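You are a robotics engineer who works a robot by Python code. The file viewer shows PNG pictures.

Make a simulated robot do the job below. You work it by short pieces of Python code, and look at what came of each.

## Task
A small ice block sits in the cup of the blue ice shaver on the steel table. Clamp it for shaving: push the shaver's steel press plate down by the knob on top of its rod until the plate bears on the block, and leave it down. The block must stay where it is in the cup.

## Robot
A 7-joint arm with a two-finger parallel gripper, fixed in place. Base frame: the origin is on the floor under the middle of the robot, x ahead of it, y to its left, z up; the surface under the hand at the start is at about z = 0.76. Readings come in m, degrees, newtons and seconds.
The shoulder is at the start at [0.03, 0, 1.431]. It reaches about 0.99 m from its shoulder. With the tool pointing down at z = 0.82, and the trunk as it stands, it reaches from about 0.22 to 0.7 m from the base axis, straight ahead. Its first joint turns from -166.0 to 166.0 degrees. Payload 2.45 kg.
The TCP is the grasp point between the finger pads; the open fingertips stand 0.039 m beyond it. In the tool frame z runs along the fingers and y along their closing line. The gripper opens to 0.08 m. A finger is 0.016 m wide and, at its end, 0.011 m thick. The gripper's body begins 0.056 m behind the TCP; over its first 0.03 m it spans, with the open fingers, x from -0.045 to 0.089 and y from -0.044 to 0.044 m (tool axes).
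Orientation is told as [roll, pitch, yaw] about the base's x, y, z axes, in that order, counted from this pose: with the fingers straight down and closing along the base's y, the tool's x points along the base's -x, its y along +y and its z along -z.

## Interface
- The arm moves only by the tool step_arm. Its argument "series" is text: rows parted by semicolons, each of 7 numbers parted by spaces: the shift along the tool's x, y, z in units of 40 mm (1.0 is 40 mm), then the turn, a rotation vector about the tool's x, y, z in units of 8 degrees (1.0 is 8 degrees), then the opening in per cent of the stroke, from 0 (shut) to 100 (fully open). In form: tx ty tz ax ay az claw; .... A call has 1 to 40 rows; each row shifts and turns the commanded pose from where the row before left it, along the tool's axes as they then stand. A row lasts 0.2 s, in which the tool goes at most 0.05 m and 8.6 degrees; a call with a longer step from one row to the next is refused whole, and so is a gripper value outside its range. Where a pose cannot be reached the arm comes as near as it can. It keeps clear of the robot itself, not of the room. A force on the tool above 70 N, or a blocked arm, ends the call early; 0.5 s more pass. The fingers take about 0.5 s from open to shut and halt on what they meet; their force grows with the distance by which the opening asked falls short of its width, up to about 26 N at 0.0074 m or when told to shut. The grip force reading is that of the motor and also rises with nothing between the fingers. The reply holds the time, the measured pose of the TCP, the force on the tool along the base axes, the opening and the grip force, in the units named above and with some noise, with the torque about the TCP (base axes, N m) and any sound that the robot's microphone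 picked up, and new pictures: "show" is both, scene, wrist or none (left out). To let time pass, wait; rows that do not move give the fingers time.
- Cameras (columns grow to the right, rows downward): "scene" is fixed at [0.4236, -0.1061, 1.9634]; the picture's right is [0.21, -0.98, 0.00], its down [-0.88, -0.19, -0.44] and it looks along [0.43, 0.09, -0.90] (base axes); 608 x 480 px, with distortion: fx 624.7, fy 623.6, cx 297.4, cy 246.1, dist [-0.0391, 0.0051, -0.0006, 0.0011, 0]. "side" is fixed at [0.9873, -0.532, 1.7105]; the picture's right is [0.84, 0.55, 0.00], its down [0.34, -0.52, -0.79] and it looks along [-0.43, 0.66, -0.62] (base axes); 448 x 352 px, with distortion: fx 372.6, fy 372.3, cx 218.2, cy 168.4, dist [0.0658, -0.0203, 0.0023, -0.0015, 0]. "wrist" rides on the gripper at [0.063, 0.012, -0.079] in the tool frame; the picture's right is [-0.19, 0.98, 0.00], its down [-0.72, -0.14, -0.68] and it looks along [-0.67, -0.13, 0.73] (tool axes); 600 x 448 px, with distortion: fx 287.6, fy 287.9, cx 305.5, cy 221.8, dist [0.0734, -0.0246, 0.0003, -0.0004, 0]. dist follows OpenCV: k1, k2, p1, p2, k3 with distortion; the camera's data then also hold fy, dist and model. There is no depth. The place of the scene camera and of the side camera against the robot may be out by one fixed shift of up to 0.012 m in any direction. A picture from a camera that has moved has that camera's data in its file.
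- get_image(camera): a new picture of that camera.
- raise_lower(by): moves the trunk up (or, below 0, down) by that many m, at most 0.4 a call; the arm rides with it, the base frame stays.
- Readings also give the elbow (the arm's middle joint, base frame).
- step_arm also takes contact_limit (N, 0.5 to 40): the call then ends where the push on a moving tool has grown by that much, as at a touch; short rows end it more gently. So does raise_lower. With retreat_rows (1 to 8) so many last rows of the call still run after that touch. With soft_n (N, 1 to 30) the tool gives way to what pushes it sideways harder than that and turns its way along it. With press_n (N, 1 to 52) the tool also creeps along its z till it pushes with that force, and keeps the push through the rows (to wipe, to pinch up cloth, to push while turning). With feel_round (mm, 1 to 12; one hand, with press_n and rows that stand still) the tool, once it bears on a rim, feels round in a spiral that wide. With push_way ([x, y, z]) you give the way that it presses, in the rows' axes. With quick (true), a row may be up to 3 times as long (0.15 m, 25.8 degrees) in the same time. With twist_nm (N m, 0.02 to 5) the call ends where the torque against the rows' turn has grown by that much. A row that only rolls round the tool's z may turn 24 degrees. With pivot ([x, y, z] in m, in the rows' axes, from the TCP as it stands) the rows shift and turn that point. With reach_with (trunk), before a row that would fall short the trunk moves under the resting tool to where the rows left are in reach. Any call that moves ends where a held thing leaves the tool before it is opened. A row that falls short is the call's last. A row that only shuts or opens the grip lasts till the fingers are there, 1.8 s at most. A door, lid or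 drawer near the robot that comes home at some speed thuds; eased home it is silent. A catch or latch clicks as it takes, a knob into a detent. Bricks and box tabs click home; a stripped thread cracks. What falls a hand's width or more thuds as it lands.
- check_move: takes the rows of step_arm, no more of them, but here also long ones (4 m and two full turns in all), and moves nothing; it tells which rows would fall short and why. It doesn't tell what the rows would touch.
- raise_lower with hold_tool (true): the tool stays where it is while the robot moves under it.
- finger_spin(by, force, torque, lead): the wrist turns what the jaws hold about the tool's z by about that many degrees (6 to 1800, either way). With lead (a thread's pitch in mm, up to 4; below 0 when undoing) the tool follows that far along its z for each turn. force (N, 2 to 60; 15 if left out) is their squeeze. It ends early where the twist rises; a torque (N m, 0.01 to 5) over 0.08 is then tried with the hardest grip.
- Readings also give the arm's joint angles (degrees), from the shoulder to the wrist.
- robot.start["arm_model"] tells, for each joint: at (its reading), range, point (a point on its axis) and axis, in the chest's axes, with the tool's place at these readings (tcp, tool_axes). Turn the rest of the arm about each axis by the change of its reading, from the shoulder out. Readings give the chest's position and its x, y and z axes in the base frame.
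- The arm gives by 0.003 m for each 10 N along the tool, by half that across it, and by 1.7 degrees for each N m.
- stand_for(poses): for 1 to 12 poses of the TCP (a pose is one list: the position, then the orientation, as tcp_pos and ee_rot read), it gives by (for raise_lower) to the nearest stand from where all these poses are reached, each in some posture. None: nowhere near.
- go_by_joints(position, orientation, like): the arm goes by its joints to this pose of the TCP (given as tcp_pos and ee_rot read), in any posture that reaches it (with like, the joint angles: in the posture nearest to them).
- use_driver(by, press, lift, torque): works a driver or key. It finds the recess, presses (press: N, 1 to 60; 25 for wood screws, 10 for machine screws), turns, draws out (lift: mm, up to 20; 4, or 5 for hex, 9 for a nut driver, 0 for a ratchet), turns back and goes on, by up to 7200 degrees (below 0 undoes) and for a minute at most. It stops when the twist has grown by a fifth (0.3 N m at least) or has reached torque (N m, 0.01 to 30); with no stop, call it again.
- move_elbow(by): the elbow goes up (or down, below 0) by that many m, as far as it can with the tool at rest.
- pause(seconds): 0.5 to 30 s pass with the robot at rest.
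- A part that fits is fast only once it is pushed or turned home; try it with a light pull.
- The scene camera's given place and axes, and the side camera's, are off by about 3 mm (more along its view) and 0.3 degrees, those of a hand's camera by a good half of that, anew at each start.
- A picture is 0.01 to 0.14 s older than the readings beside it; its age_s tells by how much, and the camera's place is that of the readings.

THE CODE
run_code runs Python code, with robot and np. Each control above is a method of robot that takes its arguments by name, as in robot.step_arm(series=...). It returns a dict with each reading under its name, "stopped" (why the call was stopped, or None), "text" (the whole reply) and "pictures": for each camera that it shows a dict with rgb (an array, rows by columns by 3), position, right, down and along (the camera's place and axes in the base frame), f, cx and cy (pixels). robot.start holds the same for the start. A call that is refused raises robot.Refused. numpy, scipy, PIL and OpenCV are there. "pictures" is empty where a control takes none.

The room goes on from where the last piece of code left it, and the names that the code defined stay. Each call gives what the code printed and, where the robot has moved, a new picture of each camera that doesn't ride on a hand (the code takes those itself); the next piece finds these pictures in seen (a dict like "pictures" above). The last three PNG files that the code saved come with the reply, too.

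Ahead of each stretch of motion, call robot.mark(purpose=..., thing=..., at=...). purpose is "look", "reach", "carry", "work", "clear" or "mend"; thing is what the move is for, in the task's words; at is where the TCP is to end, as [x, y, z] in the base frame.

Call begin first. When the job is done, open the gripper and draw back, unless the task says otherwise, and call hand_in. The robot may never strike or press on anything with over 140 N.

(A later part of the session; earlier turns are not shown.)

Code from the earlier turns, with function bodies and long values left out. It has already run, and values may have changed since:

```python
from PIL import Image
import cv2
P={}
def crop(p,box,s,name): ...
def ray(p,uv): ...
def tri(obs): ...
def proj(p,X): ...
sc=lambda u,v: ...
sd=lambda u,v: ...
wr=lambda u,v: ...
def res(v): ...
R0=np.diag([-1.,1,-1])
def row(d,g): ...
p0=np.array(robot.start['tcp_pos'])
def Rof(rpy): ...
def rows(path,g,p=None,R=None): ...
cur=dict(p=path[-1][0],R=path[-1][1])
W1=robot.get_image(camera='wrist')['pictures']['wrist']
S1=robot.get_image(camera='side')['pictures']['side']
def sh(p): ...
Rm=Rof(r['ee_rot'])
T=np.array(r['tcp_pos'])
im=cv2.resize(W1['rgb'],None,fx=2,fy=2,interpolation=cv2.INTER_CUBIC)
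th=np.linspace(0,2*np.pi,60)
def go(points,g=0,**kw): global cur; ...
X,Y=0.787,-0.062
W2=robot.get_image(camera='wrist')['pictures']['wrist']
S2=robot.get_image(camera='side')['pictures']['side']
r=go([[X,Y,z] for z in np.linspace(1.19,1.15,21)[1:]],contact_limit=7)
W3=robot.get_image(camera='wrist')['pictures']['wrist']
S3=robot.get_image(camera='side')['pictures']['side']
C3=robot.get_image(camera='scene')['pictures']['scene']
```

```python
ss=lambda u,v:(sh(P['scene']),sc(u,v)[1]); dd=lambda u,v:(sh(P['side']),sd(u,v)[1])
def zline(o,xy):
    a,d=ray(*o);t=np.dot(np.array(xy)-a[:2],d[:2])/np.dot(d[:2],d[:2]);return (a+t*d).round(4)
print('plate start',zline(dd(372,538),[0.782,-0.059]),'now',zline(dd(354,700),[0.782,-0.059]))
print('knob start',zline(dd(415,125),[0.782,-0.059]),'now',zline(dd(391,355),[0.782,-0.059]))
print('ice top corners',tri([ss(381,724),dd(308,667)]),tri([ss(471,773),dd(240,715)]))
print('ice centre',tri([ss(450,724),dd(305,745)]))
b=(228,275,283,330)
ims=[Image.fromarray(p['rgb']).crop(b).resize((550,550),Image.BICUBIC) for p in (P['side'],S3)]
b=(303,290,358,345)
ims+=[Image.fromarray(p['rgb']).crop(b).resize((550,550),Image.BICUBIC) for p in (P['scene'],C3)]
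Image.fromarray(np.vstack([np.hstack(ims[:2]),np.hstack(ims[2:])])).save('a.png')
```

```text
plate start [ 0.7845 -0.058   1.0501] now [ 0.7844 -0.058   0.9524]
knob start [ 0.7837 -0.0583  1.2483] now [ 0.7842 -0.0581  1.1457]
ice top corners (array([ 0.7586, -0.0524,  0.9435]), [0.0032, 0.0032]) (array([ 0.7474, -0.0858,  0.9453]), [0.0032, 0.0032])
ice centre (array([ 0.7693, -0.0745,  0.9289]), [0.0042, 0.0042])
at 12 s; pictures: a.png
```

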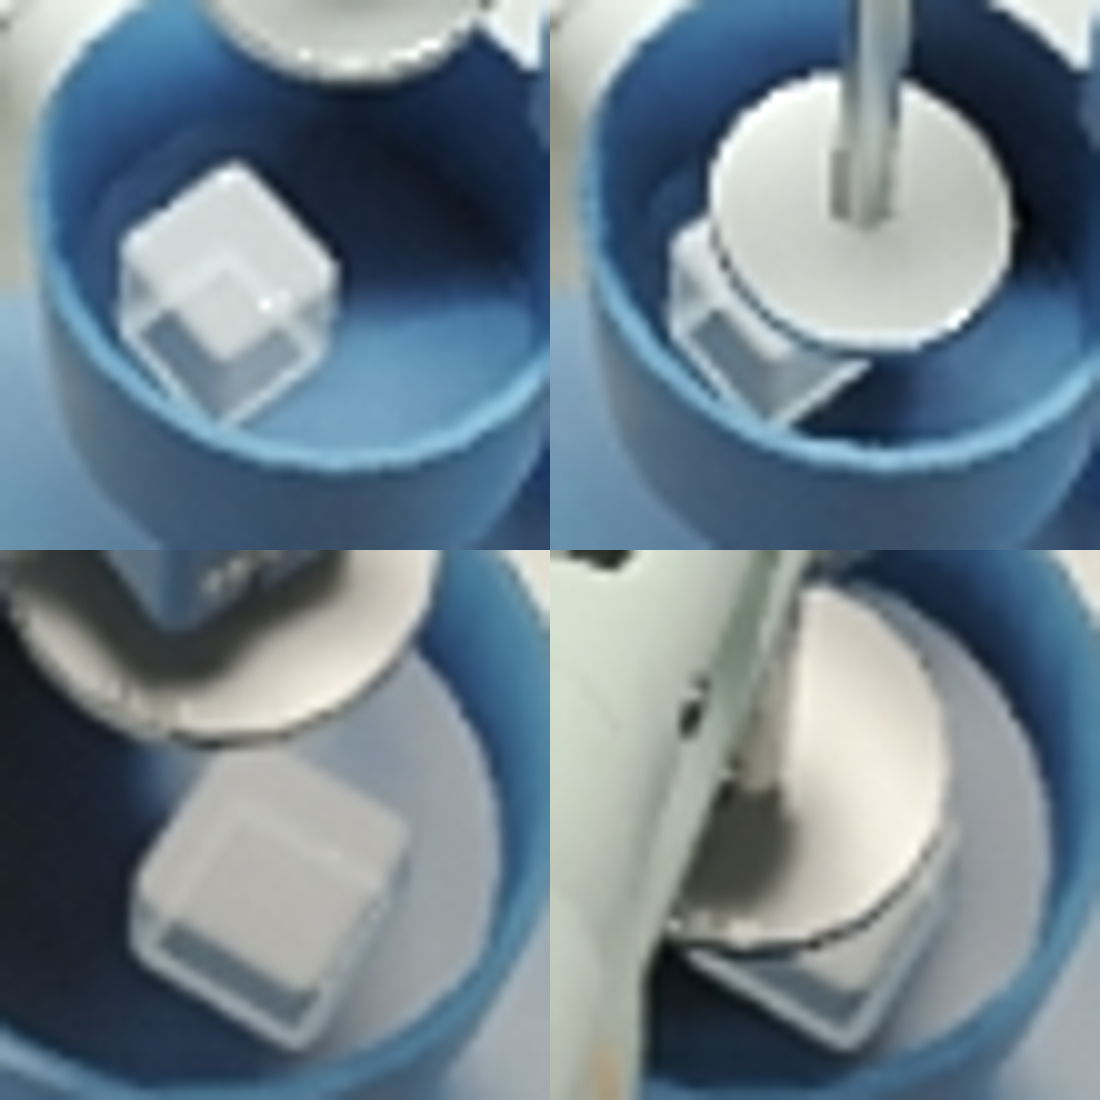

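```python
s0=cur['p'].copy()
d=[[0,0,0.008],[0,0,0.028],[-0.004,0,0.058],[-0.016,0.003,0.092],[-0.037,0.010,0.124],[-0.062,0.020,0.148],[-0.082,0.028,0.162],[-0.09,0.03,0.166]]
robot.mark(purpose='clear',thing="knob of the ice shaver",at=(s0+d[-1]).tolist())
r=go([s0+np.array(q) for q in d],g=[0,0,0,50,100,100,100,100])
S4=robot.get_image(camera='side')['pictures']['side']
W4=robot.get_image(camera='wrist')['pictures']['wrist'];crop(W4,(0,0,600,448),2,'c.png')
b=(222,210,302,340)
Image.fromarray(np.hstack([Image.fromarray(p['rgb']).crop(b).resize((560,910),Image.BICUBIC) for p in (S3,S4)])).save('b.png')
g=lambda p:cv2.cvtColor(p['rgb'],cv2.COLOR_RGB2GRAY).astype(np.float32)
for nm,(x0,y0,x1,y1) in dict(plate=(250,280,278,313),cup=(228,315,290,340)).items():
    M=np.eye(2,3,dtype=np.float32)
    print(nm,cv2.findTransformECC(g(S3)[y0:y1,x0:x1],g(S4)[y0:y1,x0:x1],M,cv2.MOTION_TRANSLATION))
```

```text
None
time: 13.7
tcp_pos: [0.6975, -0.0312, 1.3328]
ee_rot: [0.0, -9.9, 0.1]
wrist_force: [0.1, 0.3, -0.5]
wrist_torque: [0.0, -0.02, -0.02]
grip_width: 0.0801
gripper_force: 0.0
joint angles: [3.2, 41.7, 0.4, 81.8, 0.4, 46.7, -3.2]
elbow: [0.3282, -0.0159, 1.7078]
joints allow a turn about the tool's z of: [210.0, -200.0]
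trunk travel left (down, up): [-0.46, 0.08]
chest position: [0.0001, 0.0004, 1.431]
chest axes: [[1.0, -0.0001, -0.0003], [0.0001, 1.0, -0.0001], [0.0003, 0.0001, 1.0]]
plate (0.9996220017725245, array([[ 1.        ,  0.        , -0.00513049],
       [ 0.        ,  1.        , -0.02904084]], dtype=float32))
cup (0.999739503062858, array([[ 1.        ,  0.        ,  0.00777014],
       [ 0.        ,  1.        , -0.00836705]], dtype=float32))
at 14 s; pictures: scene, side, c.png, b.png
```

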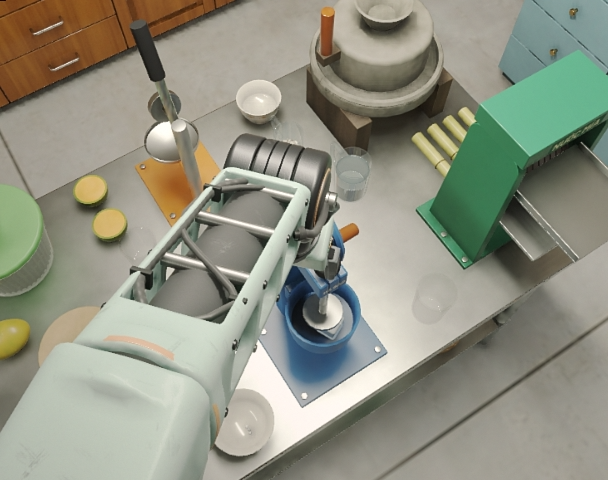

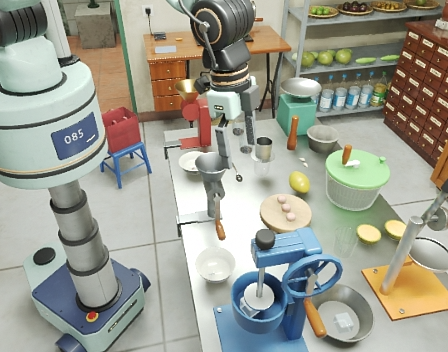

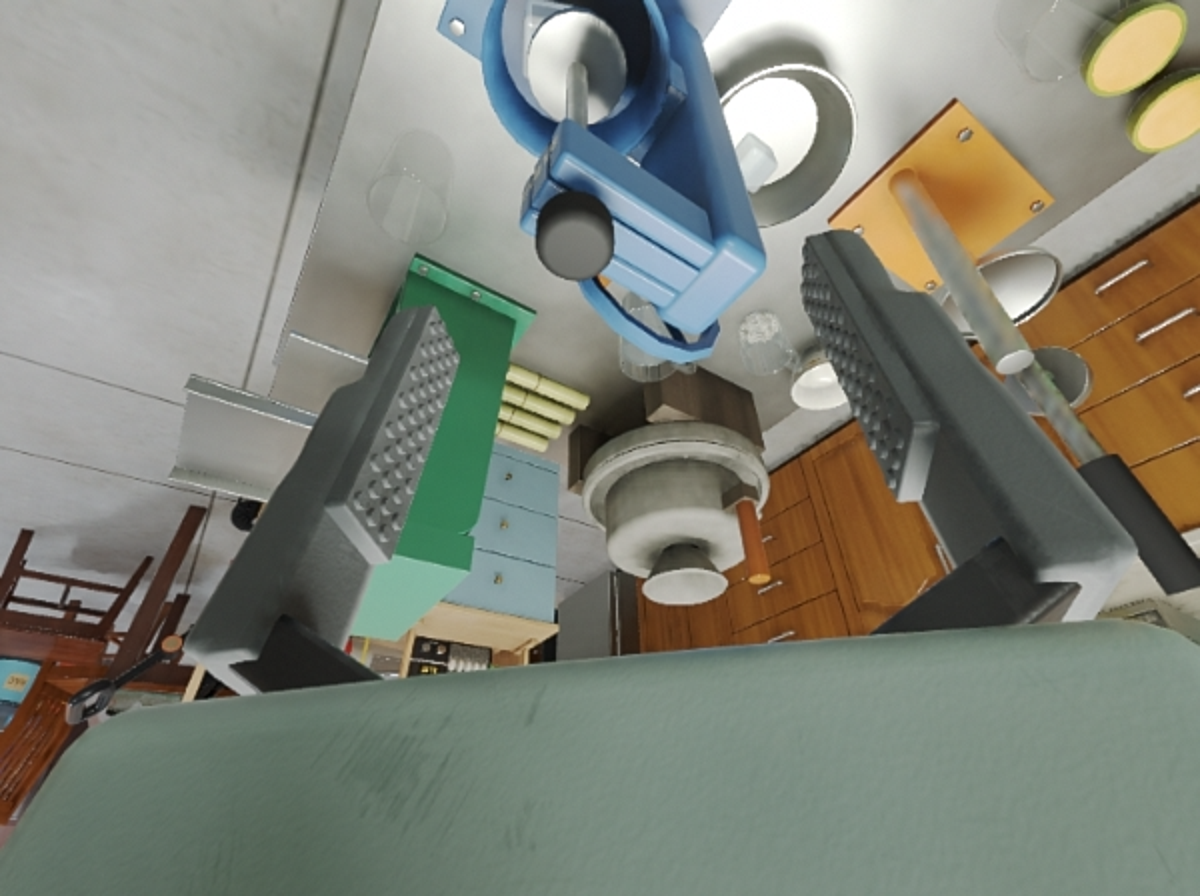

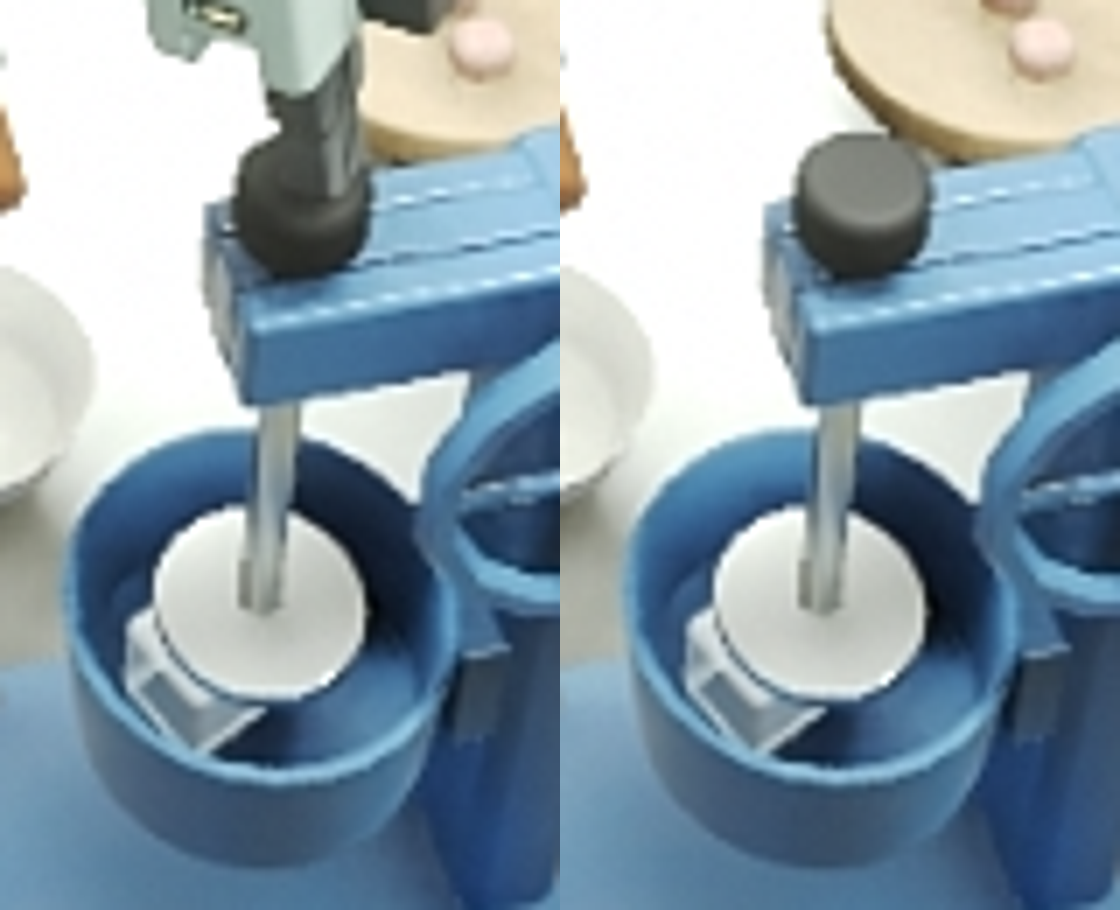

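Request:
hand_in()

```text
Handed in.
```

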